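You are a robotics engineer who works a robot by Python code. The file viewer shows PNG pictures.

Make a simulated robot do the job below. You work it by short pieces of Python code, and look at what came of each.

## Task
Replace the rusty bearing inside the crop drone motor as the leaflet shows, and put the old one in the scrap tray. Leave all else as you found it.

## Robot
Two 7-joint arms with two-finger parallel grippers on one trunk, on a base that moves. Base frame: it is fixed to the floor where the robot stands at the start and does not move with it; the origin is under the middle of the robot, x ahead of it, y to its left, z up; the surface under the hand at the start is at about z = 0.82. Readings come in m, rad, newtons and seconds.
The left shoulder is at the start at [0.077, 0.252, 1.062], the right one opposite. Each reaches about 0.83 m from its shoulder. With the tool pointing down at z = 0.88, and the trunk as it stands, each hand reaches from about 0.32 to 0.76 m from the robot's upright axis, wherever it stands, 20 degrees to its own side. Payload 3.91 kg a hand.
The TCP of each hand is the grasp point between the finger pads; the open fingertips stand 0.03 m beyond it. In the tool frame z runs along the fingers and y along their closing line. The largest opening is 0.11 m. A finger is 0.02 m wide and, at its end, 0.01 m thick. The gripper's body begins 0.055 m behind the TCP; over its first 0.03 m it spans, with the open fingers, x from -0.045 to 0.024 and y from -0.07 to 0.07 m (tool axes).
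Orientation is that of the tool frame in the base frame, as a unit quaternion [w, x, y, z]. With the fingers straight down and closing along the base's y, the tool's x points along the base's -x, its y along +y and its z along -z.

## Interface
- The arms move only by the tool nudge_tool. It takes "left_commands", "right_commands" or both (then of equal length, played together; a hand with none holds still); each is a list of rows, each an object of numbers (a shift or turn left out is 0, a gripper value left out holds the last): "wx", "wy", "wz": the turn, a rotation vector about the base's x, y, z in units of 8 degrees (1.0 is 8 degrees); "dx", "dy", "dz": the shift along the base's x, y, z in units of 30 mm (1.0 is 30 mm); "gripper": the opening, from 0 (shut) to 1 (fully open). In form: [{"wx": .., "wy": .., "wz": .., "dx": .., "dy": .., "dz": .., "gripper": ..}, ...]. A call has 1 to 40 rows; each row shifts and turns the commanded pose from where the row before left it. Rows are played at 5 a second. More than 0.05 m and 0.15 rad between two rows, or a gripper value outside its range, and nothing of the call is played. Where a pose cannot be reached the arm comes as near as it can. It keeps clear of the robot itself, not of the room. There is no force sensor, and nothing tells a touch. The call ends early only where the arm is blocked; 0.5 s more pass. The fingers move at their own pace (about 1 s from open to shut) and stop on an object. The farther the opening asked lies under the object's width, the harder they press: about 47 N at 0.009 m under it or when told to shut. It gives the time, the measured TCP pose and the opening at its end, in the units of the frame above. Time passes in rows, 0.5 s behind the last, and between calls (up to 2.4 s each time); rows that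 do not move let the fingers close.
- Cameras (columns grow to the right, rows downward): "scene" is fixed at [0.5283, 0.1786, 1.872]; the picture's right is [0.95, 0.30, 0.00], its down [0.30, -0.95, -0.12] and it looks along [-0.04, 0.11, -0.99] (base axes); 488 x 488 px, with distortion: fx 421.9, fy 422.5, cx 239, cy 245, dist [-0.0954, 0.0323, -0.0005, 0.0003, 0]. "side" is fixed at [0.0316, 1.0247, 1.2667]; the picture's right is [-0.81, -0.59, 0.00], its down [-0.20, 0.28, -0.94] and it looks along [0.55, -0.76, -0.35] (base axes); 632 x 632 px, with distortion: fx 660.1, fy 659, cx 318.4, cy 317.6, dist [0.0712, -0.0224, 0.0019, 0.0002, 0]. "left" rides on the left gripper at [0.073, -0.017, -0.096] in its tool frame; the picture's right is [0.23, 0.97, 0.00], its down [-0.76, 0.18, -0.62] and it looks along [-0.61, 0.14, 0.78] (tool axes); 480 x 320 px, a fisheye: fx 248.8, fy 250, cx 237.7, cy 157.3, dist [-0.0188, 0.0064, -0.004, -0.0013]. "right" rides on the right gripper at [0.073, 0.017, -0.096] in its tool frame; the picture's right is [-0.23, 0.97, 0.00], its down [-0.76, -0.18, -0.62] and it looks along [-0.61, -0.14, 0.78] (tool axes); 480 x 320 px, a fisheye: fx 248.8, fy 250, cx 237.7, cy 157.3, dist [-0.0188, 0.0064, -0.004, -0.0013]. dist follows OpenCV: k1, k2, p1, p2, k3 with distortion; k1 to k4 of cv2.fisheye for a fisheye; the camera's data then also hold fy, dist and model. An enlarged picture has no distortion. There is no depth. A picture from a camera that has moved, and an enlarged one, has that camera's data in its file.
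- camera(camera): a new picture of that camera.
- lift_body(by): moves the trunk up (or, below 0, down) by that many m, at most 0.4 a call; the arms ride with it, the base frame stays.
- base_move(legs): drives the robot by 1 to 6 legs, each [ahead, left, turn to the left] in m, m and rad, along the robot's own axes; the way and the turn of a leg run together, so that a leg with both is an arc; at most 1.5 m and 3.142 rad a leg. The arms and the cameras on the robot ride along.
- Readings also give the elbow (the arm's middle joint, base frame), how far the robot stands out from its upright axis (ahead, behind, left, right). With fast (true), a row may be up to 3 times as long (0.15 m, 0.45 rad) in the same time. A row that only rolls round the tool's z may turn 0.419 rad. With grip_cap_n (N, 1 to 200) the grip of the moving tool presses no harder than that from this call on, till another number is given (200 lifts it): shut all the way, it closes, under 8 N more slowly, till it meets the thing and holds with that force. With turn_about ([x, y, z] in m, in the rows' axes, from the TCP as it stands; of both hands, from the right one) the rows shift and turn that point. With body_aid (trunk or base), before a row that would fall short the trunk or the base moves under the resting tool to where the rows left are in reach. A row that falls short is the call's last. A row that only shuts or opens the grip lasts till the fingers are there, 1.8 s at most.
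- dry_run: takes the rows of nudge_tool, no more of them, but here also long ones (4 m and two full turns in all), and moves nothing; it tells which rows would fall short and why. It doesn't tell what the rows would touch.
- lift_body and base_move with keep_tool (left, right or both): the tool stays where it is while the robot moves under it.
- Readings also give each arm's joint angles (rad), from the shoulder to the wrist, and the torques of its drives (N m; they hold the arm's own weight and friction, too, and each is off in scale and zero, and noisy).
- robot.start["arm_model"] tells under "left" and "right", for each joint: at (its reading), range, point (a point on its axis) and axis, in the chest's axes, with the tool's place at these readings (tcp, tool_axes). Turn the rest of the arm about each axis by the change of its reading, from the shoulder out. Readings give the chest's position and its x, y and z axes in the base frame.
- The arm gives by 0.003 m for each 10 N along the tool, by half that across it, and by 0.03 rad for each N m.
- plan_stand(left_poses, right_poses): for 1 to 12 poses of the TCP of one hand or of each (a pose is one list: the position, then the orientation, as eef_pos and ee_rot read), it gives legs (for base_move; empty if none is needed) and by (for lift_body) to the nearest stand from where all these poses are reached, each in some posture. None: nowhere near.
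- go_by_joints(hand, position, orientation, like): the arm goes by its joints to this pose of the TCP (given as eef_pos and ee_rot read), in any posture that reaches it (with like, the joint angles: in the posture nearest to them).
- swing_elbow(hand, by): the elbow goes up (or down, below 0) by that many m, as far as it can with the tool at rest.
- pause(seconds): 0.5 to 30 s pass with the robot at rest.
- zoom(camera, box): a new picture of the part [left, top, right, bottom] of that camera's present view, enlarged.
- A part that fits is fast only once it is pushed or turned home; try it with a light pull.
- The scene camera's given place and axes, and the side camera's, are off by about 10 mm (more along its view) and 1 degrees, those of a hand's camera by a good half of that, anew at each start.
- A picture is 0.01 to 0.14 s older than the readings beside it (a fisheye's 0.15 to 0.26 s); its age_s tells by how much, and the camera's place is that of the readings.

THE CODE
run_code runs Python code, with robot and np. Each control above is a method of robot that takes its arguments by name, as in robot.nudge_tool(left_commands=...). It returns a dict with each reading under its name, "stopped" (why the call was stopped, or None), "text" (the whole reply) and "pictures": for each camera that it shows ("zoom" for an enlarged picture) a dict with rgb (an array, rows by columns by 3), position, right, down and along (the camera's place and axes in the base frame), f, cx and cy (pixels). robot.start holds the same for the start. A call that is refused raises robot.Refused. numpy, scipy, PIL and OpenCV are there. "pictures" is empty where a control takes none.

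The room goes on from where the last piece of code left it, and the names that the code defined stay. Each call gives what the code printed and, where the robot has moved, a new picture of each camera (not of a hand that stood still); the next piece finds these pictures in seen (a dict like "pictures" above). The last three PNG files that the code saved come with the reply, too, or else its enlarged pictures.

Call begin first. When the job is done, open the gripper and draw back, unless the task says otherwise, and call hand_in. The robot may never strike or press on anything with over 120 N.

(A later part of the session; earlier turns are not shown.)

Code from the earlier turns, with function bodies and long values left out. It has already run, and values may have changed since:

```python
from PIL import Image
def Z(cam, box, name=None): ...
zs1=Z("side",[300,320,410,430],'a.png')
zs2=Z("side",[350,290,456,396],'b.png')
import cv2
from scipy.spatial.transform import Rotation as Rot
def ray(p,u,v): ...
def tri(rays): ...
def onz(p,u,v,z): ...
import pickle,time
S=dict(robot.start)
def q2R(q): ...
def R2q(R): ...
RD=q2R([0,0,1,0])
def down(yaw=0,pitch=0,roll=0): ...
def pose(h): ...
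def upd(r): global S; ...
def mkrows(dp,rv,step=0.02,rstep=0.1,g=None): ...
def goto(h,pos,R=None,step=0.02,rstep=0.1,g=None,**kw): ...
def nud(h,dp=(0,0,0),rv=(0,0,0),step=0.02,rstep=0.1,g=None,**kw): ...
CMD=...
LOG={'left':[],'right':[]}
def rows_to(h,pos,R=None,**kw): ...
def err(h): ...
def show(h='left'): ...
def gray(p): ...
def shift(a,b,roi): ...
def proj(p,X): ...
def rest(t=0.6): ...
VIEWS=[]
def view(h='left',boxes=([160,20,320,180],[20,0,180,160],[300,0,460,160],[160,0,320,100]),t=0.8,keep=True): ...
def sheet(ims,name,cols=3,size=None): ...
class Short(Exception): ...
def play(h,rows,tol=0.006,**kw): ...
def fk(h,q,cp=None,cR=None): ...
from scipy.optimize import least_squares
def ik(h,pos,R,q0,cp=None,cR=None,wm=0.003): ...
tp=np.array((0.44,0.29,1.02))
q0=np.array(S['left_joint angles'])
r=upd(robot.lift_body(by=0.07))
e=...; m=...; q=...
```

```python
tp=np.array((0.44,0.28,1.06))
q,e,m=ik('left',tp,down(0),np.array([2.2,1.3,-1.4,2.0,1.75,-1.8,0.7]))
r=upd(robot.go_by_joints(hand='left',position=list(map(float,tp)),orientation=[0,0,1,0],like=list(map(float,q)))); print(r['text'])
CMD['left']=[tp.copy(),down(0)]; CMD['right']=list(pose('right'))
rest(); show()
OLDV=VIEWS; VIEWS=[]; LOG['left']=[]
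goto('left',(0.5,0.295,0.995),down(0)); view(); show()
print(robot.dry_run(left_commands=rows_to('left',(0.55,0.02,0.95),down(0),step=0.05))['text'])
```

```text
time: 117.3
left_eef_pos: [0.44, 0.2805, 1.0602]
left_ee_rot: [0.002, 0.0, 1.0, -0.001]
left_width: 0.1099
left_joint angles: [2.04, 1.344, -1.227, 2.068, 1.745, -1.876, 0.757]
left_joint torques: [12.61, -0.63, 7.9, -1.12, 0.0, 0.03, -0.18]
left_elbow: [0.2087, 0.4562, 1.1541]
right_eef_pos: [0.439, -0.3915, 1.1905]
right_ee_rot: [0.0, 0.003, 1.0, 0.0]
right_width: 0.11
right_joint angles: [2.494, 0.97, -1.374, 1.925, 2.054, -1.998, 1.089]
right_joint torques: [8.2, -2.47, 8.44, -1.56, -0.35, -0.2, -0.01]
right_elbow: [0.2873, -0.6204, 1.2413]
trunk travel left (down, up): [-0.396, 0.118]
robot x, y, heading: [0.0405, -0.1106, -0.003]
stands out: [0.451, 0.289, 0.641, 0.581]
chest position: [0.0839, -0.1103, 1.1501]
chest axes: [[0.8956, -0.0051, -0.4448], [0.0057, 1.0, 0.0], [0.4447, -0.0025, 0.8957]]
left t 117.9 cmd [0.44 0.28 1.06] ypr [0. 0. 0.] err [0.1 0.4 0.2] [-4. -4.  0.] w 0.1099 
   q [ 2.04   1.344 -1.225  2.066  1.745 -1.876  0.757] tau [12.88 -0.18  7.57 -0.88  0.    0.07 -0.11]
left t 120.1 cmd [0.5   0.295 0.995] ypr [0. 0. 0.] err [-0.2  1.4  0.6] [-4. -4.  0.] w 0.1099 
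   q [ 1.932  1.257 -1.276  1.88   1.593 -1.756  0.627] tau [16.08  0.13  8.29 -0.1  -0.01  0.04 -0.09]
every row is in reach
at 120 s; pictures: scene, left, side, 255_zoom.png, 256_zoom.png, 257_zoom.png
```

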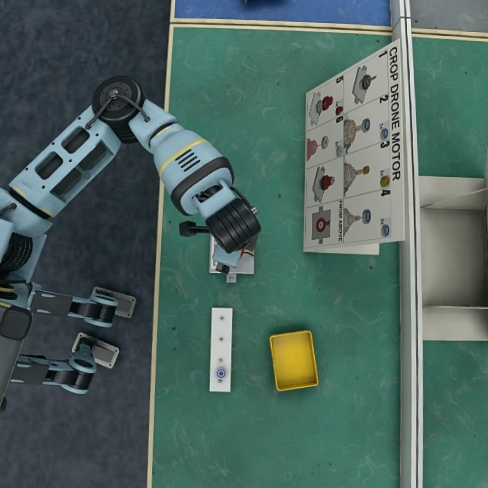

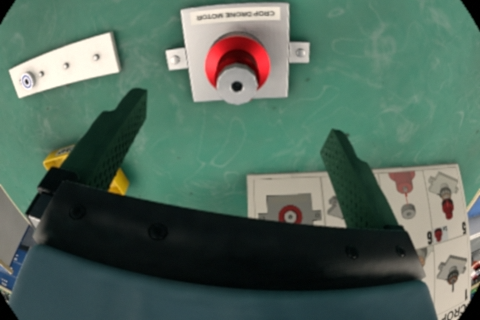

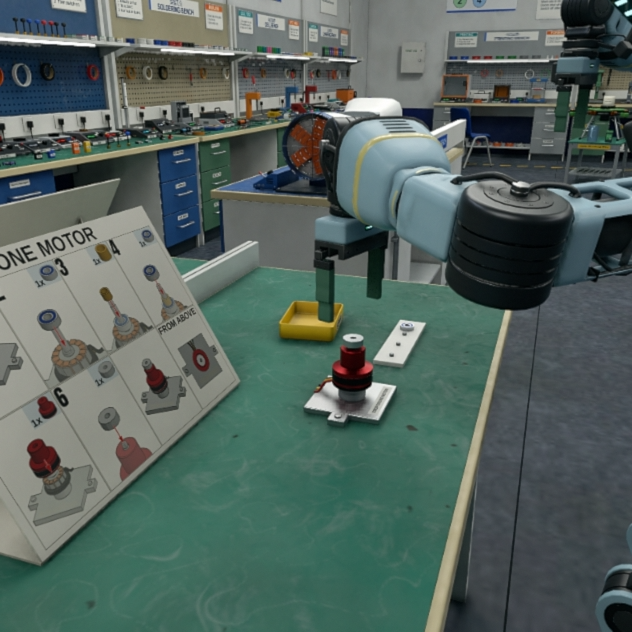

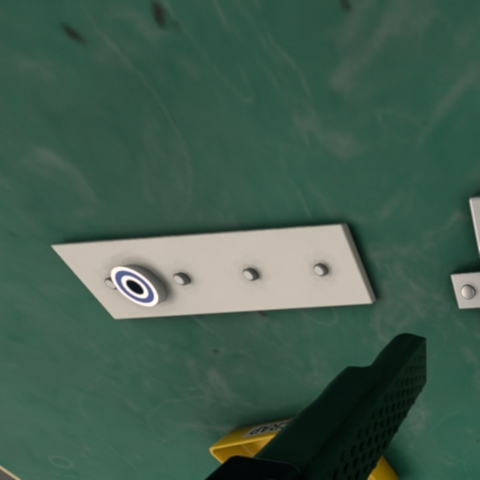

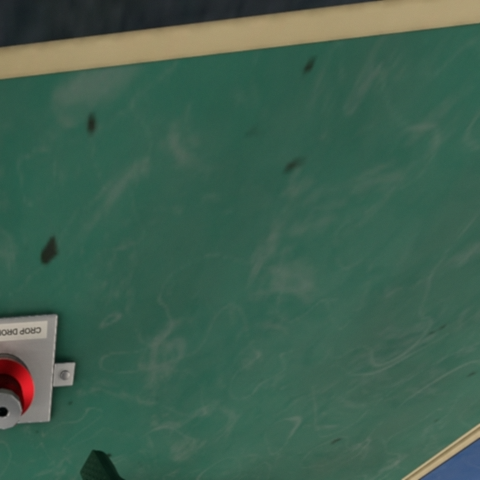

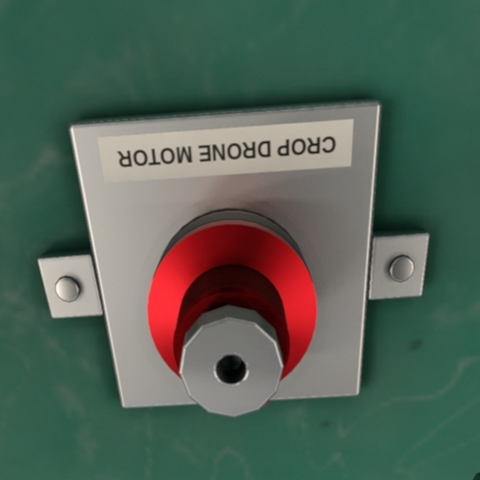

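```python
def yaw_of(h='left'): return (CMD[h][1]*RD.inv()).as_euler('ZYX',degrees=True)[0]
L=[((0.5,0.295,0.995),(55,0,0)),((0.5,0.295,0.995),(110,0,0)),((0.5,0.295,0.995),(0,0,0)),((0.5,0.295,0.995),(-60,0,0)),((0.5,0.295,0.995),(-120,0,0)),((0.5,0.295,0.995),(-175,0,0)),((0.5,0.295,0.995),(-90,0,0)),
((0.44,0.295,0.965),(0,0,0)),((0.43,0.28,1.0),(0,-20,0)),((0.48,0.22,1.03),(0,10,10)),((0.50,0.14,0.96),(0,0,0)),((0.52,0.10,0.91),(0,0,0)),((0.55,0.02,0.91),(0,0,0)),((0.55,0.02,0.91),(-60,0,0)),((0.55,0.05,0.93),(60,0,0)),((0.62,0.06,0.98),(10,0,0))]
for pos,ypr in L:
    goto('left',pos,down(*ypr),rstep=0.12)
    view(); print(*err('left'),np.array(S['left_joint angles']),S['chest position'])
sheet([v['pics'][0] for v in VIEWS[8:]],'a.png',3,400)
```

```text
[-1.  -0.5  1.3] [ 3.6 -2.6 -4. ] [ 1.946  1.258 -1.288  1.883  1.595 -1.759  1.587] [0.0856, -0.1114, 1.1403]
[-0.3  0.1 -1.1] [ 3.9  2.1 -0.9] [ 1.953  1.253 -1.299  1.876  1.597 -1.758  2.543] [0.0856, -0.1114, 1.1405]
[ 0.7 -0.3  0.5] [ 2.  0. -2.] [ 1.96   1.253 -1.306  1.874  1.6   -1.756  0.625] [0.0855, -0.1114, 1.1407]
[ 0.7  1.  -0.1] [-1.7  1.  -4.5] [ 1.911  1.251 -1.25   1.878  1.59  -1.768 -0.424] [0.0855, -0.1114, 1.1407]
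[-0.1 -0.2  0.6] [ 0.7  2.7 -4.4] [ 1.854  1.246 -1.204  1.876  1.574 -1.773 -1.475] [0.0844, -0.111, 1.1473]
[-0.9 -0.1  0.7] [ 1.9  2.1 -1.2] [ 1.817  1.241 -1.162  1.876  1.564 -1.785 -2.429] [0.0844, -0.111, 1.1473]
[-0.1 -0.1 -1. ] [ 0.  -2.8 -4.2] [ 1.862  1.246 -1.21   1.876  1.574 -1.77  -0.949] [0.0851, -0.1106, 1.1442]
[-1.3 -2.2  0.5] [ 2. -0. -6.] [ 1.679  1.41  -1.152  2.105  1.56  -1.663  0.684] [0.084, -0.111, 1.1531]
[-1.1  0.2  0.1] [-1.3 -2.6 -4.3] [ 1.709  1.604 -1.08   2.368  1.447 -1.422  0.782] [0.0851, -0.1113, 1.1457]
[-0.3  1.7 -0.1] [ 3.8 -5.  -7.6] [ 2.072  1.021 -1.379  1.92   1.693 -2.018  0.904] [0.0854, -0.1104, 1.1463]
[ 0.7 -1.3  1.3] [ 4. -0. -4.] [ 2.053  0.946 -1.536  2.005  1.592 -1.609  1.063] [0.0865, -0.1104, 1.1433]
[ 0.3  0.6 -0.2] [ 4.  0. -4.] [ 1.977  0.81  -1.599  1.911  1.503 -1.518  1.105] [0.0865, -0.1104, 1.1433]
[-1.7 -0.4 -0.2] [ 4. -0. -4.] [ 1.984  0.562 -1.593  1.733  1.511 -1.529  1.175] [0.0859, -0.1104, 1.143]
[0.  0.7 1.5] [-1.  -1.7 -0. ] [ 1.995  0.564 -1.613  1.728  1.522 -1.51   0.122] [0.0849, -0.1115, 1.1446]
[0.8 0.6 0.7] [ 4.5  0.3 -4.4] [ 2.011  0.639 -1.576  1.756  1.541 -1.555  2.168] [0.0849, -0.1115, 1.1445]
[-0.1  1.3  0.2] [ 3.6  4.3 -0.3] [ 2.084  0.536 -1.527  1.431  1.599 -1.644  1.077] [0.086, -0.1114, 1.144]
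at 168 s; pictures: scene, left, side, a.png
```

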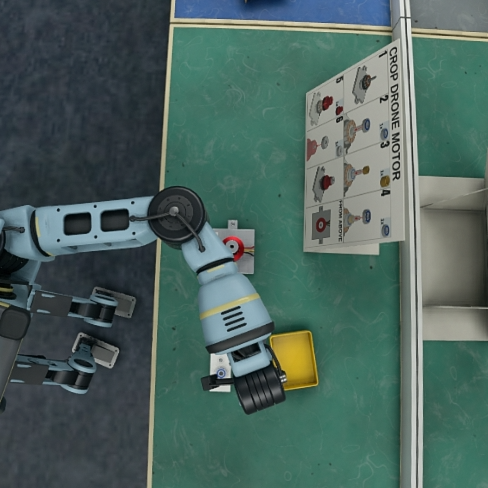

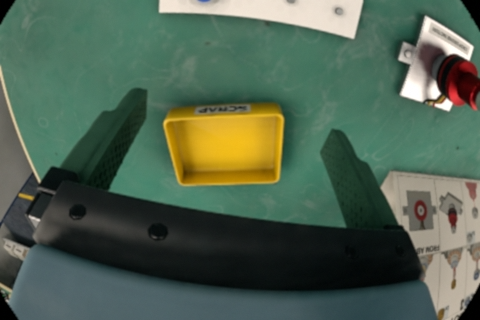

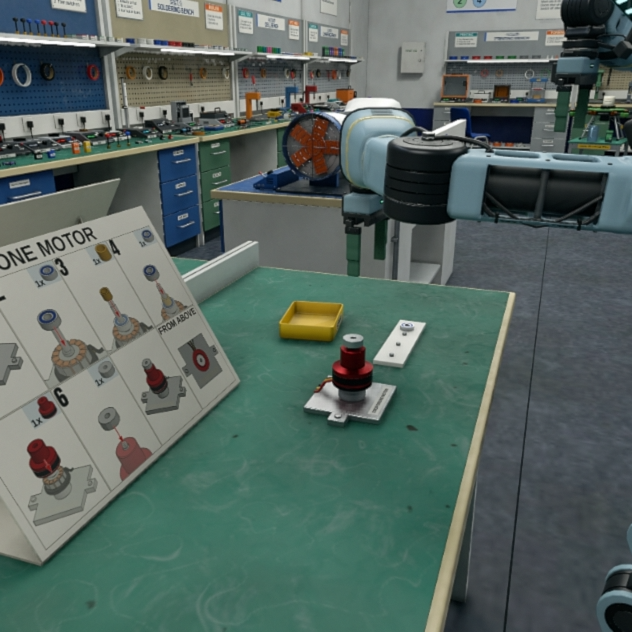

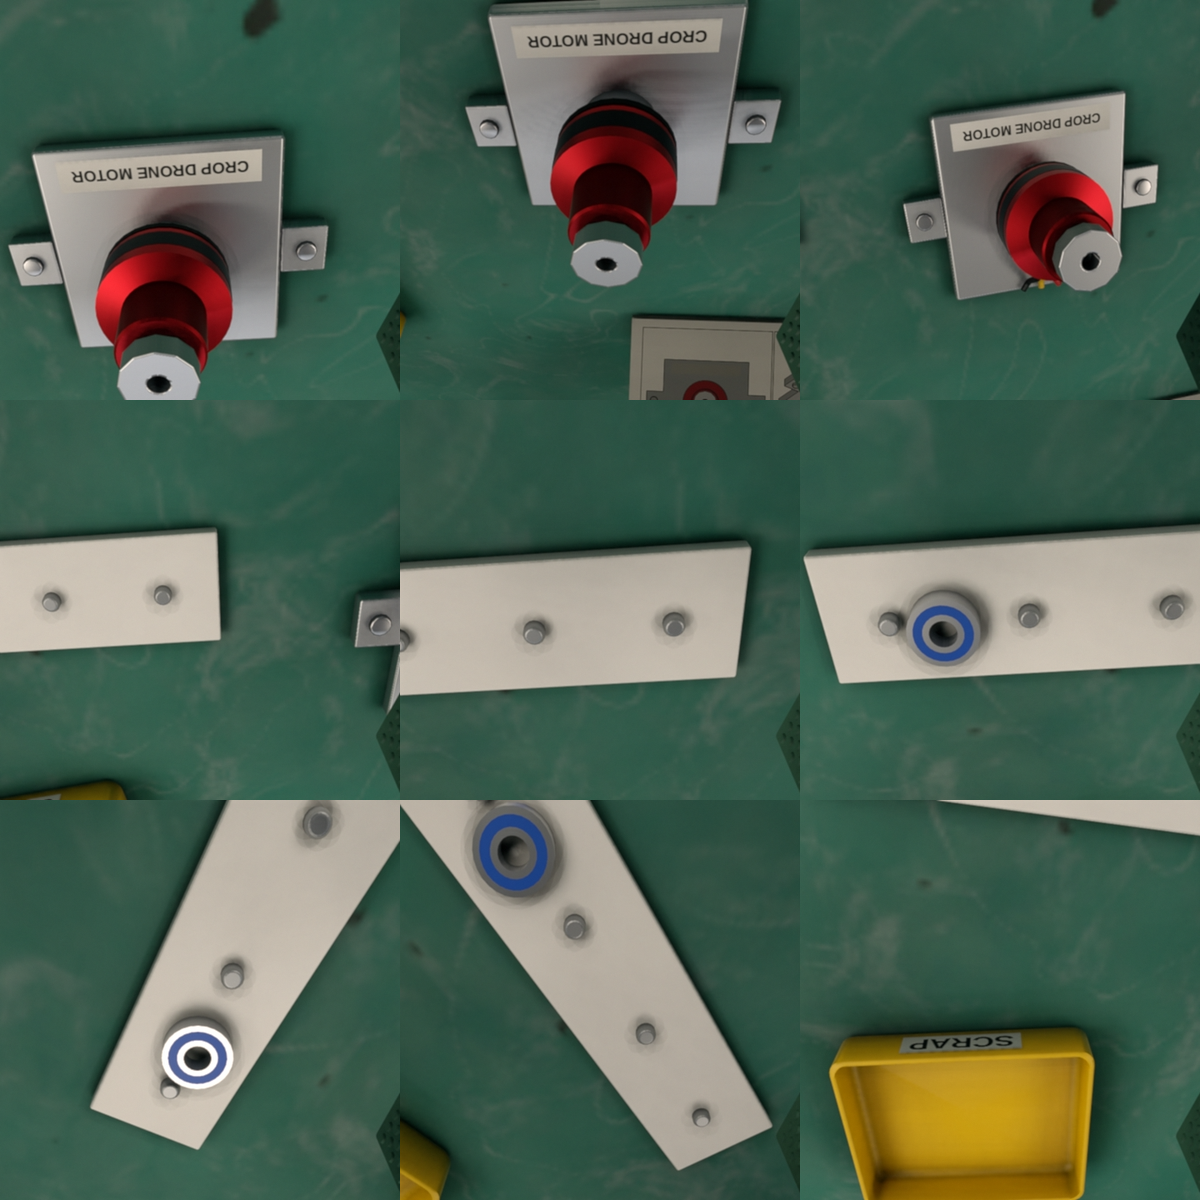

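```python
from scipy.sparse import lil_matrix
def camR(p): 
    U,_,Vt=np.linalg.svd(np.stack([p['right'],p['down'],p['along']],1)); return Rot.from_matrix(U@Vt)
MN=Rot.concatenate([v['mR'].inv()*camR(v['pics'][0]) for v in VIEWS]).mean()
print(MN.as_matrix().T,[np.round((v['mR'].inv()*camR(v['pics'][0])*MN.inv()).magnitude()*1000,1) for v in VIEWS])
C0=np.mean([v['mR'].inv().apply(v['pics'][0]['position']-v['p']) for v in VIEWS],0); print(C0)
for v in VIEWS:
    v['Rt']=camR(v['pics'][0])*MN.inv(); v['pt']=0.6*v['p']+0.4*v['mp']; v['d']=np.zeros(6)
HE=np.zeros(6); ZT=0.815
def vcam(v,he=None,d=None):
    he=HE if he is None else he; d=v['d'] if d is None else d
    Rt=Rot.from_rotvec(d[3:])*v['Rt']
    return v['pt']+d[:3]+Rt.apply(C0+he[:3]), (Rt*MN*Rot.from_rotvec(he[3:])).as_matrix()
def calp(v,k=0):
    c,R=vcam(v); p=dict(v['pics'][k]); p.update(position=c,right=R[:,0],down=R[:,1],along=R[:,2]); return p
GX0,GY0,RES=0.34,-0.15,0.0005; NX,NY=900,1400
gx,gy=np.meshgrid(GX0+RES*np.arange(NX),GY0+RES*np.arange(NY))
def ortho(p,z):
    X=np.stack([gx,gy,np.full_like(gx,z)],-1); uv=proj(p,X).astype(np.float32)
    dep=(X-p['position'])@p['along']
    rgb=p['rgb'].astype(np.float32); r,g,b=rgb[...,0],rgb[...,1],rgb[...,2]
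    hsv=cv2.cvtColor(p['rgb'],cv2.COLOR_RGB2HSV)
    m=((hsv[...,0]>55)&(hsv[...,0]<95)&(hsv[...,1]>45)&(g>0.72*np.median(g[(hsv[...,0]>55)&(hsv[...,0]<95)]))).astype(np.uint8)
    m=cv2.morphologyEx(m,cv2.MORPH_OPEN,np.ones((3,3))); m=cv2.erode(m,np.ones((9,9)))
    im=cv2.remap(np.log(r+20)-0.5*np.log(g+20),uv[...,0],uv[...,1],cv2.INTER_LINEAR)
    mm=cv2.remap(m,uv[...,0],uv[...,1],cv2.INTER_NEAREST,borderValue=0)*(dep>0.02)
    mf=mm.astype(np.float32)
    hp=(cv2.GaussianBlur(im*mf,(0,0),1.2)/(cv2.GaussianBlur(mf,(0,0),1.2)+1e-4)-cv2.GaussianBlur(im*mf,(0,0),8)/(cv2.GaussianBlur(mf,(0,0),8)+1e-4))*mf
    res=np.linalg.norm(X-p['position'],axis=-1)/p['f']
    return hp.astype(np.float32),mm>0,res.astype(np.float32)
def match_all(pics,z,W=26,SR=24,stepg=36,thr=0.72):
    O=[ortho(p,z) for p in pics]
    OK=[cv2.blur(o[1].astype(np.float32),(2*W+1,2*W+1))>0.97 for o in O]
    obs=[];pts=[]
    for iy in range(W+SR+2,NY-W-SR-2,stepg):
        for ix in range(W+SR+2,NX-W-SR-2,stepg):
            c=[k for k in range(len(O)) if OK[k][iy,ix] and O[k][2][iy,ix]<0.0009]
            if len(c)<3: continue
            k0=min(c,key=lambda k:O[k][2][iy,ix]); T=O[k0][0][iy-W:iy+W+1,ix-W:ix+W+1]
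            o=[]
            for k in c:
                m=cv2.matchTemplate(O[k][0][iy-W-SR:iy+W+SR+1,ix-W-SR:ix+W+SR+1],T,cv2.TM_CCOEFF_NORMED)
                _,mx,_,(x,y)=cv2.minMaxLoc(m)
                if mx<thr or min(x,y)==0 or max(x,y)==2*SR: continue
                sp=lambda a,b,c:0.5*(a-c)/(a-2*b+c)
                X=np.array([GX0+RES*(ix+x-SR+sp(*m[y,x-1:x+2])),GY0+RES*(iy+y-SR+sp(*m[y-1:y+2,x])),z])
                o.append((k,proj(pics[k],X),X))
            if len(o)>=3:
                for k,uv,X in o: obs.append((len(pts),k,uv[0],uv[1]))
                pts.append(np.mean([a[2] for a in o],0))
    return np.array(pts),np.array(obs)
t0=time.time()
idx=[(i,k) for i,v in enumerate(VIEWS) for k in range(len(v['pics']))]
pts,obs=match_all([calp(VIEWS[i],k) for i,k in idx],ZT,SR=30)
print(len(pts),len(obs),time.time()-t0,np.bincount([idx[int(k)][0] for k in obs[:,1]]))
```

```text
[[ 0.2271  0.9739  0.0001]
 [-0.7618  0.1777 -0.623 ]
 [-0.6068  0.1415  0.7822]] [np.float64(2.5), np.float64(1.6), np.float64(1.9), np.float64(1.3), np.float64(3.6), np.float64(1.6), np.float64(1.3), np.float64(3.2), np.float64(1.7), np.float64(1.9), np.float64(2.7), np.float64(3.2), np.float64(2.4), np.float64(1.0), np.float64(2.8), np.float64(0.7), np.float64(2.6)]
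[ 0.0721 -0.0168 -0.0958]
262 1558 22.98249650001526 [117  98  85 115  94  91  79 102  81 128 133 118  82  63  49  49  74]
at 168 s; pictures: none, as the robot has not moved
```

```python
for v in VIEWS:
    v['Rt']=Rot.concatenate([camR(v['pics'][0])*MN.inv(),v['mR']]).mean()
def BA(pts,obs,idx):
    global HE,ZT
    nv=len(VIEWS); npt=len(pts)
    vi=np.array([idx[int(k)][0] for k in obs[:,1]]); pi=obs[:,0].astype(int)
    K=np.array([[VIEWS[idx[int(k)][0]]['pics'][idx[int(k)][1]][n] for n in('f','cx','cy')] for k in obs[:,1]])
    def f(x):
        he=x[:6]; z=x[6]; D=x[7:7+6*nv].reshape(nv,6); P=x[7+6*nv:].reshape(-1,2)
        cs,Rs=zip(*[vcam(v,he,D[i]) for i,v in enumerate(VIEWS)]); cs=np.array(cs);Rs=np.array(Rs)
        X=np.c_[P,np.full(npt,z)][pi]-cs[vi]; Y=np.einsum('nij,ni->nj',Rs[vi],X)
        uv=K[:,1:]+K[:,:1]*Y[:,:2]/Y[:,2:]
        e=(uv-obs[:,2:])/0.5
        n2=np.sum(e**2,1,keepdims=True); e=e*np.sqrt(4*np.log1p(n2/4)/(n2+1e-12))
        return np.r_[e.ravel(),(D/np.array([.0006]*3+[.0015]*3)).ravel(),he/np.array([.005]*3+[.012]*3)]
    x0=np.r_[HE,ZT,np.concatenate([v['d'] for v in VIEWS]),pts[:,:2].ravel()]
    sp=lil_matrix((2*len(obs)+6*nv+6,len(x0)),dtype=int)
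    for n in range(len(obs)):
        sp[2*n:2*n+2,:7]=1; sp[2*n:2*n+2,7+6*vi[n]:13+6*vi[n]]=1; sp[2*n:2*n+2,7+6*nv+2*pi[n]:9+6*nv+2*pi[n]]=1
    for n in range(6*nv): sp[2*len(obs)+n,7+n]=1
    for n in range(6): sp[2*len(obs)+6*nv+n,n]=1
    from scipy.optimize._numdiff import approx_derivative,group_columns
    sp=sp.tocsr(); gr=group_columns(sp); x=x0.copy(); lam=1e-4
    for it in range(30):
        r=f(x); J=approx_derivative(f,x,method='2-point',abs_step=1e-7,sparsity=(sp,gr)); H=(J.T@J).toarray(); g=J.T@r
        while True:
            dx=-np.linalg.solve(H+lam*np.diag(np.diag(H)),g)
            if np.sum(f(x+dx)**2)<=np.sum(r**2) or lam>1e3: lam/=10; break
            lam*=10
        x+=dx
        if np.abs(dx).max()<2e-6: break
    HE=x[:6]; ZT=x[6]
    for i,v in enumerate(VIEWS): v['d']=x[7+6*i:13+6*i]
    r=f(x); print('it',it,'HE',HE*1000,'ZT',ZT,'med px',np.median(np.abs(r[:2*len(obs)]))*0.5,'sd',np.sqrt(np.diag(np.linalg.inv(H))[:7])*1000)
    print('view rms',np.sqrt(np.mean(np.array([v['d'] for v in VIEWS])**2,0))*1000)
    return np.c_[x[7+6*nv:].reshape(-1,2),np.full(npt,ZT)]
P=BA(pts,obs,idx)
pts,obs=match_all([calp(VIEWS[i],k) for i,k in idx],ZT,SR=6,stepg=30)
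print(len(pts),len(obs))
P=BA(pts,obs,idx)
print(np.round(np.array([v['d'] for v in VIEWS])*1000,1))
```

```text
Traceback (most recent call last):
  File "code20", line 38, in <module>
    P=BA(pts,obs,idx)
  File "code20", line 28, in BA
    dx=-np.linalg.solve(H+lam*np.diag(np.diag(H)),g)
        ~~~~~~~~~~~~~~~^^^^^^^^^^^^^^^^^^^^^^^^^^^^^
numpy.linalg.LinAlgError: Singular matrix
at 168 s; pictures: none, as the robot has not moved
```

```python
print(np.isnan(pts).sum(),np.isnan(obs).sum())
def BA(pts,obs,idx):
    global HE,ZT
    ok=np.isfinite(obs).all(1); obs=obs[ok]; pts=np.nan_to_num(pts,nan=0.5)
    nv=len(VIEWS); npt=len(pts); no=len(obs)
    vi=np.array([idx[int(k)][0] for k in obs[:,1]]); pi=obs[:,0].astype(int)
    K=np.array([[VIEWS[idx[int(k)][0]]['pics'][idx[int(k)][1]][n] for n in('f','cx','cy')] for k in obs[:,1]])
    def f(x):
        he=x[:6]; z=x[6]; D=x[7:7+6*nv].reshape(nv,6); P=x[7+6*nv:].reshape(-1,2)
        cs,Rs=zip(*[vcam(v,he,D[i]) for i,v in enumerate(VIEWS)]); cs=np.array(cs);Rs=np.array(Rs)
        X=np.c_[P,np.full(npt,z)][pi]-cs[vi]; Y=np.einsum('nij,ni->nj',Rs[vi],X)
        return (K[:,1:]+K[:,:1]*Y[:,:2]/Y[:,2:]-obs[:,2:])/0.7
    x=np.r_[HE,ZT,np.concatenate([v['d'] for v in VIEWS]),pts[:,:2].ravel()]; n=len(x)
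    pw=np.r_[1/np.array([.005]*3+[.012]*3),0,np.tile(1/np.array([.0006]*3+[.0015]*3),nv),np.zeros(2*npt)]**2
    ar=np.arange(no)
    for it in range(25):
        e=f(x); J=np.zeros((no,2,n)); h=1e-6
        for j in range(7):
            y=x.copy(); y[j]+=h; J[:,:,j]=(f(y)-e)/h
        for j in range(6):
            y=x.copy(); y[7+j:7+6*nv:6]+=h; J[ar,:,7+6*vi+j]=(f(y)-e)/h
        for j in range(2):
            y=x.copy(); y[7+6*nv+j::2]+=h; J[ar,:,7+6*nv+2*pi+j]=(f(y)-e)/h
        s2=4*max(1,100/3**it); w=np.sqrt(1/(1+np.sum(e**2,1)/s2))
        Jw=(J*w[:,None,None]).reshape(-1,n); H=Jw.T@Jw+np.diag(pw+1e-3); g=Jw.T@(e*w[:,None]).ravel()+pw*x
        dx=-np.linalg.solve(H,g); x+=dx
        if np.abs(dx[:7+6*nv]).max()<2e-6: break
    HE=x[:6]; ZT=x[6]
    for i,v in enumerate(VIEWS): v['d']=x[7+6*i:13+6*i]
    print('it',it,'HE',HE*1000,'ZT',ZT,'med px',np.median(np.abs(f(x)))*0.7,'sd',np.sqrt(np.diag(np.linalg.inv(H))[:7])*1000)
    print('view rms',np.sqrt(np.mean(np.array([v['d'] for v in VIEWS])**2,0))*1000)
    return np.c_[x[7+6*nv:].reshape(-1,2),np.full(npt,ZT)]
P=BA(pts,obs,idx)
pts,obs=match_all([calp(VIEWS[i],k) for i,k in idx],ZT,SR=6,stepg=32)
print(len(pts),len(obs))
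P=BA(pts,obs,idx)
print(np.round(np.array([v['d'] for v in VIEWS])*1000,1))
```

```text
0 0
it 7 HE [-0.2301 -1.2697  2.1048 -7.3466 -1.1798 -3.092 ] ZT 0.8187854399096552 med px 0.09156946041461822 sd [0.2439 0.2506 1.4602 0.5466 0.9872 1.0827 1.4436]
view rms [0.4098 0.5031 0.4429 0.4224 0.4795 0.8269]
329 1946
it 8 HE [-0.287  -1.3279  1.9145 -7.1438 -0.9561 -3.0515] ZT 0.8189206796445981 med px 0.06412742087802314 sd [0.238  0.2444 1.4518 0.5144 0.9665 1.072  1.4361]
view rms [0.4226 0.4956 0.4504 0.4343 0.4839 0.7998]
[[ 0.1  0.1 -0.8  0.7  0.7  0.3]
 [-0.2  0.5 -0.3  0.3  0.1  0.6]
 [ 0.5  0.  -0.1  0.2 -0.6 -1.9]
 [ 0.6  0.3  0.6 -0.1 -0.   0.6]
 [-0.4 -0.5 -0.6  0.   1.   1.5]
 [-0.1 -0.   0.9 -0.6 -0.1 -0.6]
 [-0.  -0.1 -0.  -0.2 -0.2  0.2]
 [ 0.7 -0.3 -0.4 -0.1 -0.4  0.5]
 [ 0.  -0.4  0.1  0.2  0.1  0.2]
 [-0.5  0.6  0.3  0.4 -0.4  0.2]
 [-0.5  0.6  0.1 -0.7  0.7  0.1]
 [ 0.  -1.1 -0.1 -0.5 -0.7 -0.8]
 [ 0.6 -0.6 -0.6 -0.6 -0.1 -0.7]
 [-0.9 -0.1  0.5  0.  -0.6  0.7]
 [-0.1  0.3  0.4 -0.2  0.4 -0.7]
 [ 0.4 -0.2 -0.1  0.1  0.2  1. ]
 [-0.1  1.   0.1  0.9  0.2 -0.6]]
at 168 s; pictures: none, as the robot has not moved
```

```python
num=np.zeros((NY,NX),np.float32); den=np.zeros((NY,NX),np.float32); msk=np.zeros((NY,NX),bool)
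for i,k in idx:
    hp,m,res=ortho(calp(VIEWS[i],k),ZT); w=m/(res/0.0005)**4; num+=hp*w; den+=w; msk|=m&(res<0.001)
MAP=(num/(den+1e-9)).astype(np.float32); MAPOK=msk
def mapmatch(p,SR=8,W=24,stepg=24,thr=0.7,maxres=0.001,full=0.95):
    hp,m,res=ortho(p,ZT); ok=(cv2.blur((m&MAPOK).astype(np.float32),(2*W+1,2*W+1))>full)&(res<maxres)
    out=[]
    for iy in range(W+SR+2,NY-W-SR-2,stepg):
        for ix in range(W+SR+2,NX-W-SR-2,stepg):
            if not ok[iy,ix]: continue
            c=cv2.matchTemplate(MAP[iy-W-SR:iy+W+SR+1,ix-W-SR:ix+W+SR+1],hp[iy-W:iy+W+1,ix-W:ix+W+1],cv2.TM_CCOEFF_NORMED)
            _,mx,_,(x,y)=cv2.minMaxLoc(c)
            if mx<thr or min(x,y)==0 or max(x,y)==2*SR: continue
            sp=lambda a,b,c:0.5*(a-c)/(a-2*b+c-1e-12)
            X=np.array([GX0+RES*(ix+x-SR+sp(*c[y,x-1:x+2])),GY0+RES*(iy+y-SR+sp(*c[y-1:y+2,x])),ZT])
            out.append((X,proj(p,np.array([GX0+RES*ix,GY0+RES*iy,ZT]))))
    return out
def localize(v,verbose=True,SRs=(12,4)):
    for SR in SRs:
        M=[(k,mapmatch(calp(v,k),SR=SR)) for k in range(len(v['pics']))]
        M=[(k,np.array([a[0] for a in m]),np.array([a[1] for a in m])) for k,m in M if len(m)]
        if not M: print('no match'); return v
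        def f(d):
            v['d']=d/1000
            return np.r_[np.concatenate([(proj(calp(v,k),X)-uv).ravel()/0.3 for k,X,uv in M]),d/np.array([1.5]*3+[4]*3)]
        s=least_squares(f,v['d']*1000,loss='soft_l1'); v['d']=s.x/1000
    v['tcp']=v['pt']+v['d'][:3]; v['Rtrue']=Rot.from_rotvec(v['d'][3:])*v['Rt']
    if verbose: print('loc n',sum(len(m[1]) for m in M),'med',np.round(np.median(np.abs(s.fun[:-6]))*0.3,2),'tcp',v['tcp'],'true-cmd',np.round((v['tcp']-v['p'])*1000,2),np.round((v['Rtrue']*v['R'].inv()).as_rotvec()*1000,1))
    return v
def rect(p,c,z,half=0.025,n=300):
    a=np.linspace(half,-half,n); Yy,Xx=np.meshgrid(c[1]+a,c[0]+a)   # up = +x, left = +y
    uv=proj(p,np.stack([Xx,Yy,np.full_like(Xx,z)],-1)).astype(np.float32)
    return cv2.remap(p['rgb'],uv[...,0],uv[...,1],cv2.INTER_CUBIC)
# nut hole by dark blob centre, then triangulate
def dark_centre(p,X,rad=0.007):
    uv=proj(p,X); r=int(p['f']*rad/np.linalg.norm(X-p['position']))+3
    x0,y0=int(uv[0])-r,int(uv[1])-r
    if x0<0 or y0<0 or x0+2*r>=480 or y0+2*r>=480: return None
    g=gray(p)[y0:y0+2*r+1,x0:x0+2*r+1]; m=(g<0.55*np.median(g)).astype(np.uint8)
    cs,_=cv2.findContours(m,cv2.RETR_EXTERNAL,cv2.CHAIN_APPROX_NONE)
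    if not cs: return None
    M=cv2.moments(cv2.convexHull(max(cs,key=cv2.contourArea)))
    return x0+M['m10']/M['m00'],y0+M['m01']/M['m00']
X=np.array([0.501,0.295,0.914])
for it in range(3):
    rs=[]
    for v in VIEWS[:11]:
        p=calp(v,0); c=dark_centre(p,X,0.012 if it==0 else 0.008)
        if c: rs.append(ray(p,*c))
    X,e=tri(rs); print(X,np.round(np.array(e)*1000,2))
NUT=X
sheet([rect(calp(v,0),X,X[2]) for v in VIEWS[:11]],'a.png',4)
Image.fromarray(np.clip(128+MAP*3000,0,255).astype(np.uint8).T[::-1,::-1]).save('b.png')
```

```text
[0.5041 0.2975 0.9018] [3.47 4.59 4.71 3.56 4.78 1.58 0.6  0.9  1.74 3.48]
[0.5052 0.2986 0.9   ] [4.29 4.95 3.31 4.39 2.93 4.05 1.5  1.72 5.73 9.91 3.47]
[0.5051 0.3001 0.8944] [5.83 4.02 2.91 5.79 1.99 1.65 1.75 2.06 2.07 5.94 4.41]
at 168 s; pictures: a.png, b.png
```

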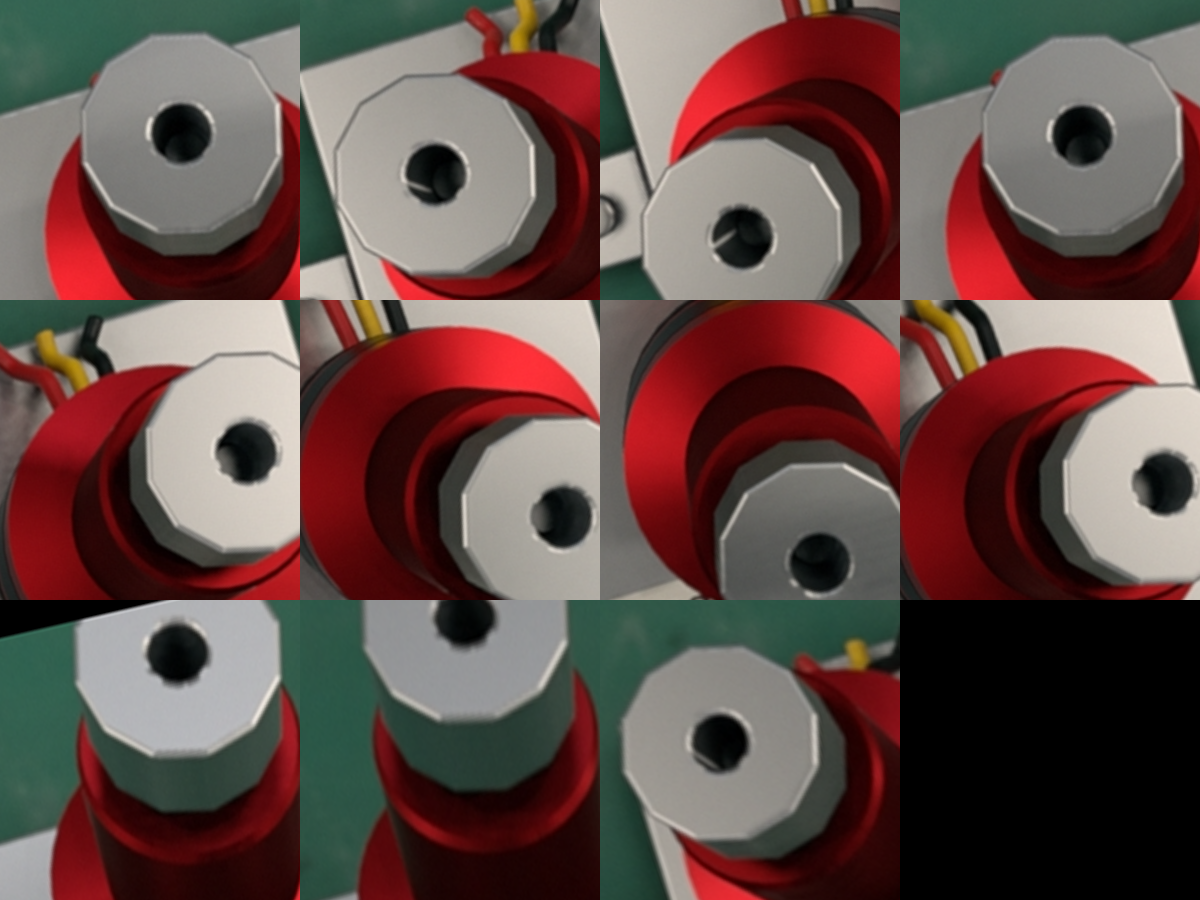

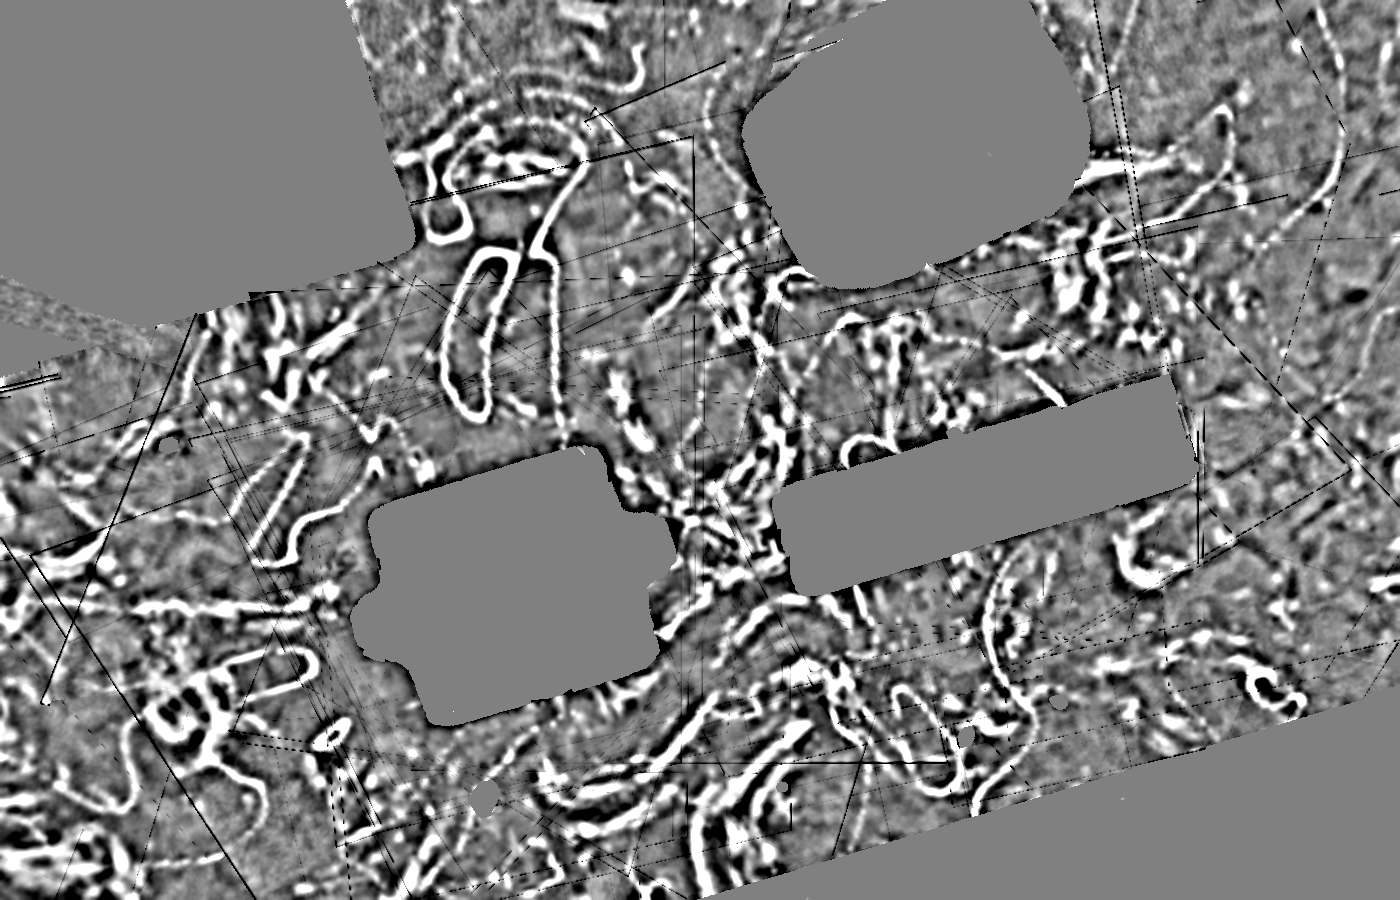

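```python
import inspect
_ortho=ortho
def ortho(p,z):
    q=dict(p); rgb=p['rgb'].copy(); rgb[:1]=0;rgb[-1:]=0;rgb[:,:1]=0;rgb[:,-1:]=0; q['rgb']=rgb
    return _ortho(q,z)
pts,obs=match_all([calp(VIEWS[i],k) for i,k in idx],ZT,SR=4,stepg=32); P=BA(pts,obs,idx)
num=np.zeros((NY,NX),np.float32); den=np.zeros((NY,NX),np.float32); msk=np.zeros((NY,NX),bool)
for i,k in idx:
    hp,m,res=ortho(calp(VIEWS[i],k),ZT); w=m/(res/0.0005)**4; num+=hp*w; den+=w; msk|=m&(res<0.001)
MAP=(num/(den+1e-9)).astype(np.float32); MAPOK=msk
cl=[(181,132),(136,174),(143,238),(183,134),(248,153),(262,217),(220,263),(264,183),(178,52),(165,16),(120,142)]
rs=[]
for v,(c,r) in zip(VIEWS,cl):
    Xp=NUT+np.array([0.025-r*0.05/299,0.025-c*0.05/299,0]); o=calp(v)['position']; d=Xp-o; rs.append((o,d/np.linalg.norm(d)))
NUT,e=tri(rs); print(NUT,np.round(np.array(e)*1000,2))
def samp(p,X):
    uv=proj(p,X).astype(np.float32); 
    ok=(uv[...,0]>1)&(uv[...,1]>1)&(uv[...,0]<p['rgb'].shape[1]-2)&(uv[...,1]<p['rgb'].shape[0]-2)
    return cv2.remap(p['rgb'].astype(np.float32),uv[...,0],uv[...,1],cv2.INTER_CUBIC),ok
def edges(p,c,r,win,angs=None,fn=None,sign=0,minG=3):
    angs=np.radians(np.arange(0,360,5) if angs is None else np.array(angs)); rr=np.linspace(r-win,r+win,41)
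    X=np.stack([c[0]+np.outer(np.cos(angs),rr),c[1]+np.outer(np.sin(angs),rr),np.full((len(angs),41),c[2])],-1)
    im,ok=samp(p,X)
    if fn is None: g=np.linalg.norm(np.gradient(cv2.GaussianBlur(im,(7,1),1.2),axis=1),axis=2)
    else: g=sign*np.gradient(cv2.GaussianBlur(fn(im).astype(np.float32),(7,1),1.2),axis=1)
    out=[]
    for a in range(len(angs)):
        j=np.argmax(g[a])
        if not ok[a].all() or j<2 or j>38 or g[a,j]*40/(2*win*1000)<minG: continue
        dj=0.5*(g[a,j-1]-g[a,j+1])/(g[a,j-1]-2*g[a,j]+g[a,j+1]-1e-9); R_=rr[j]+dj*(rr[1]-rr[0])
        out.append([c[0]+R_*np.cos(angs[a]),c[1]+R_*np.sin(angs[a]),c[2]])
    return np.array(out).reshape(-1,3)
def fitcirc(ps,c,r,win=0.0012,fixz=False,fixr=False,angs=None,fn=None,sign=0,its=3,v=True):
    x=np.r_[c,r]*1000
    for it in range(its):
        O=[];D=[]
        for p in ps:
            E=edges(p,x[:3]/1000,x[3]/1000,win if it==0 else min(win,0.0008),angs(p) if callable(angs) else angs,fn,sign)
            O+= [p['position']]*len(E); D+=list(E-p['position'])
        O=np.array(O)*1000;D=np.array(D)
        x0=x.copy()
        def f(y):
            Q=O+D*((y[2]-O[:,2])/D[:,2])[:,None]
            return np.r_[np.hypot(Q[:,0]-y[0],Q[:,1]-y[1])-y[3],(y[2]-x0[2])*(100 if fixz else 0.001),(y[3]-x0[3])*(100 if fixr else 0.001)]
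        s=least_squares(f,x,loss='cauchy',f_scale=0.1); x=s.x
    if v: print('circ',np.round(x,2),'n',len(O),'med',np.round(np.median(np.abs(s.fun)),3))
    return x[:3]/1000,x[3]/1000
lum=lambda im:im.mean(-1)
blue=lambda im:(im[...,2]-im[...,0])/(im.sum(-1)+30)*300
red=lambda im:(im[...,0]-im[...,1])/(im.sum(-1)+30)*300
PS=[calp(v,0) for v in VIEWS]
NUT,r=fitcirc(PS[:11],NUT,0.0045,fn=lum,sign=1)
sheet([rect(p,NUT,NUT[2]) for p in PS[:11]],'a.png',4)
B=onz(PS[13],(943-800)*1.2,(632-400)*1.2,0.835)
B,e=tri([ray(PS[13],(943-800)*1.2,(632-400)*1.2),ray(PS[14],197*1.2,257*1.2),ray(PS[15],113*1.2,51*1.2)]); print(B,e)
NB,r=fitcirc(PS[13:16],B,0.0105,win=0.0015,fn=blue,sign=-1)
fitcirc(PS[13:16],B,0.0075,win=0.0015,fn=blue,sign=1)
sheet([rect(p,NB,NB[2]) for p in PS[13:16]],'b.png',3)
for a,b,c in [((674,624),(317,822),(701,1117)),((535,632),None,(646,1034))]:
    pass
pg=[tri([ray(PS[12],274*1.2,225*1.2),ray(PS[11],163*1.2,196*1.2),ray(PS[15],301*1.2,318*1.2)]),
tri([ray(PS[12],135*1.2,233*1.2),ray(PS[13],371*1.2,208*1.2),ray(PS[14],317*1.2,23*1.2),ray(PS[15],246*1.2,235*1.2)]),
tri([ray(PS[13],230*1.2,217*1.2),ray(PS[14],232*1.2,177*1.2),ray(PS[15],174*1.2,127*1.2)]),
tri([ray(PS[13],88*1.2,226*1.2),ray(PS[14],170*1.2,291*1.2)])]
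for x,e in pg: print(x,np.round(np.array(e)*1000,2))
```

```text
it 1 HE [-0.2803 -1.2505  1.9983 -7.155  -1.2264 -3.1136] ZT 0.8188720652517256 med px 0.0581036384141811 sd [0.2391 0.246  1.4552 0.5202 0.9726 1.0764 1.4394]
view rms [0.4228 0.5008 0.4514 0.4005 0.4676 0.7862]
[0.4973 0.2923 0.9201] [0.28 0.06 0.16 0.11 0.19 0.15 0.1  0.03 0.08 0.05 0.12]
circ [497.27 292.4  919.97   4.31] n 792 med 0.104
[0.5651 0.0036 0.8333] [0.00018860590949307818, 0.00014678651157402225, 0.0001928101436134527]
circ [564.88   3.93 835.06  10.54] n 216 med 0.098
circ [564.88   3.89 835.15   7.54] n 216 med 0.083
[0.5256 0.1286 0.8292] [0.04 0.15 0.13]
[0.5398 0.0805 0.8293] [0.35 0.41 0.23 0.32]
[0.5542 0.0325 0.8298] [0.3  0.07 0.24]
[ 0.5688 -0.0157  0.8304] [0.18 0.18]
at 168 s; pictures: a.png, b.png
```

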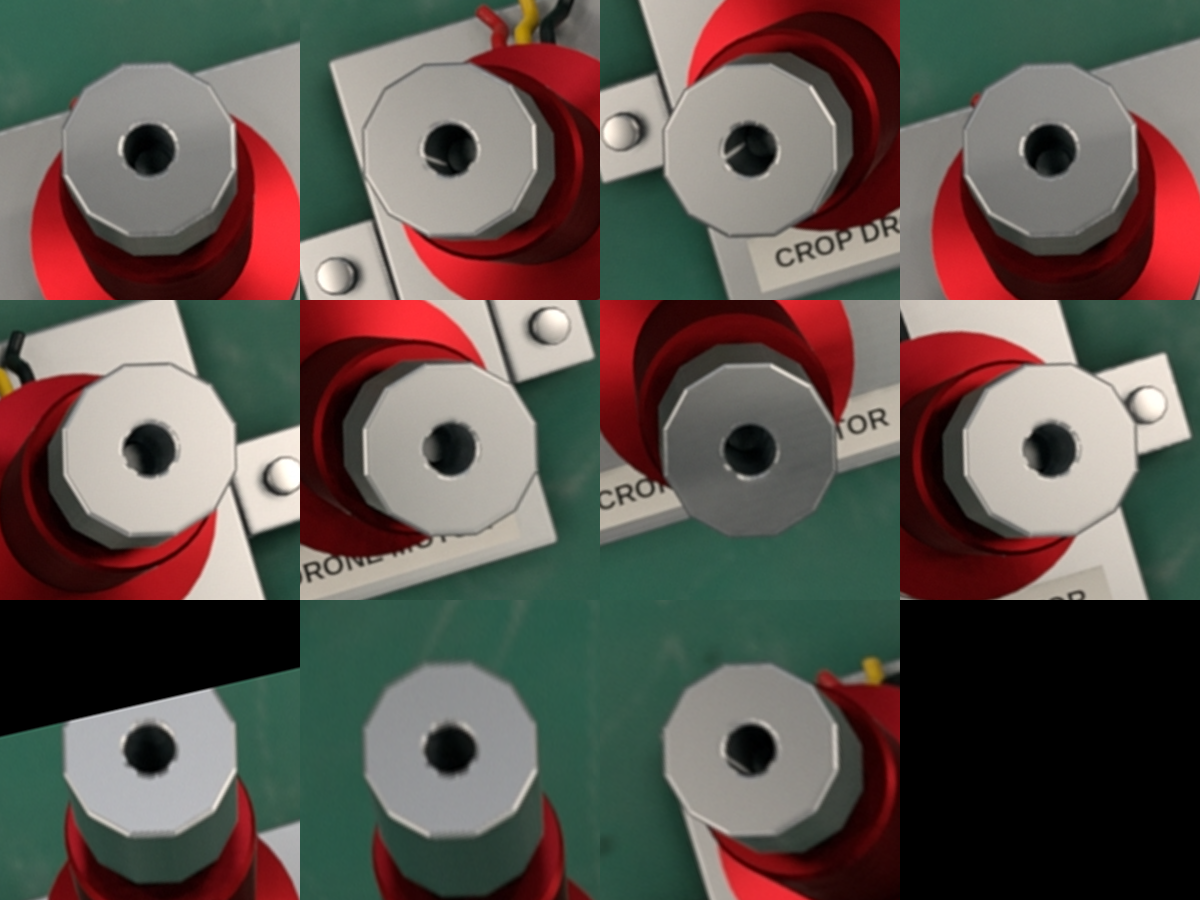

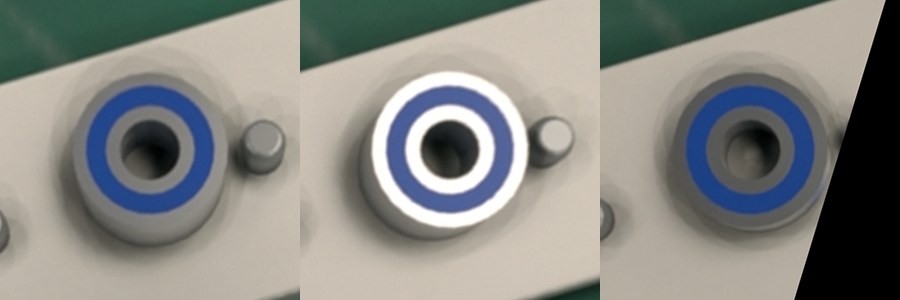

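```python
PEG=[x for x,e in pg]
AX=NUT[:2].copy()
def fixp(p,d):
    q=dict(p); R=(Rot.from_rotvec(d[3:])*camR(p)).as_matrix(); q.update(position=p['position']+d[:3],right=R[:,0],down=R[:,1],along=R[:,2]); return q
cor=[(zs1,NUT,(305,101)),(zs2,PEG[0],(248,379)),(zs2,PEG[1],(288,314)),(zs2,PEG[2],(325,255)),(zs2,NB,(340,208))]
def f0(d): return np.r_[np.concatenate([proj(fixp(p,d/1000),X)-uv for p,X,uv in cor])/1.0,d/np.array([10,10,10,17,17,17])]
DS=least_squares(f0,np.zeros(6)).x/1000; print(DS,f0(DS*1000))
sides=[Z('side',b) for b in ([290,400,400,510],[390,360,500,470],[200,380,310,490],[400,290,510,400],[250,320,360,430],[330,270,440,380],[300,480,450,630])]
for SR in (16,5):
    M=[(p,mapmatch(fixp(p,DS),SR=SR,thr=0.6,maxres=0.002)) for p in sides]; M=[(p,np.array([a[0] for a in m]),np.array([a[1] for a in m])) for p,m in M if len(m)]
    def f1(d): return np.r_[f0(d),np.concatenate([(proj(fixp(p,d/1000),X)-uv).ravel()/0.7 for p,X,uv in M])]
    s=least_squares(f1,DS*1000,loss='cauchy'); DS=s.x/1000; print([len(m[1]) for m in M],DS,np.median(np.abs(s.fun[16:]))*0.7,np.round(s.fun[:10],1))
def side(box=None,name=None,c=None,half=53):
    if box is None:
        p=fixp(robot.start['pictures']['side'],DS); uv=proj(p,c); box=[uv[0]-half,uv[1]-half,uv[0]+half,uv[1]+half]
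    p=fixp(Z('side',np.round(box)),DS)
    if name: Image.fromarray(p['rgb']).save(name)
    return p
def grip(w,h='left',n=1,**kw):
    return play(h,[dict(gripper=float(np.clip(w/0.11,0,1)))]*n,**kw)
goto('left',(0.52,0.16,1.0),down(0)); goto('left',(AX[0],AX[1],0.965),down(0))
FV=[]
for w in (0.04,0.0):
    grip(w); v=localize(view(keep=False,boxes=([197,85,277,165],[20,0,180,160],[300,0,460,160],[160,0,320,160]))); v['side']=side(c=np.r_[AX,0.94]); v['w']=S['left_width']; FV.append(v); show()
sheet([FV[0]['pics'][3],FV[1]['pics'][0]],'a.png',2)
sheet([FV[0]['side'],FV[1]['side']],'b.png',2)
```

```text
[-0.0181  0.0119  0.0115  0.0041 -0.0084  0.004 ] [ 0.1044 -0.7181  0.0747  0.7696  0.0967  1.8479 -0.2566  0.593  -0.0297
 -2.5236 -1.8095  1.1905  1.1506  0.239  -0.4929  0.2364]
[55, 138, 149, 257, 174, 183] [-0.0005 -0.0035  0.0038 -0.0028  0.0043  0.0025] 0.28377558391110824 [ 0.1  0.2 -0.7  5.8 -0.1  5.8  0.   3.7  0.6 -0.3]
[92, 161, 155, 258, 167, 180, 2] [-0.0005 -0.0035  0.0039 -0.0028  0.0044  0.0025] 0.1907803603388061 [ 0.1  0.3 -0.7  5.8 -0.1  5.8  0.   3.7  0.6 -0.3]
Traceback (most recent call last):
  File "code24", line 25, in <module>
    grip(w); v=localize(view(keep=False,boxes=([197,85,277,165],[20,0,180,160],[300,0,460,160],[160,0,320,160]))); v['side']=side(c=np.r_[AX,0.94]); v['w']=S['left_width']; FV.append(v); show()
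               ~~~~~~~~^^^^^^^^^^^^^^^^^^^^^^^^^^^^^^^^^^^^^^^^^^^^^^^^^^^^^^^^^^^^^^^^^^^^^^^^^^^^^^^^^^^^^^^^^^
  File "code22", line 21, in localize
    M=[(k,mapmatch(calp(v,k),SR=SR)) for k in range(len(v['pics']))]
                   ~~~~^^^^^
  File "code19", line 16, in calp
    c,R=vcam(v); p=dict(v['pics'][k]); p.update(position=c,right=R[:,0],down=R[:,1],along=R[:,2]); return p
        ~~~~^^^
  File "code19", line 12, in vcam
    he=HE if he is None else he; d=v['d'] if d is None else d
                                   ~^^^^^
KeyError: 'd'
at 173 s; pictures: scene, left, side, 369_zoom.png, 370_zoom.png, 371_zoom.png
```

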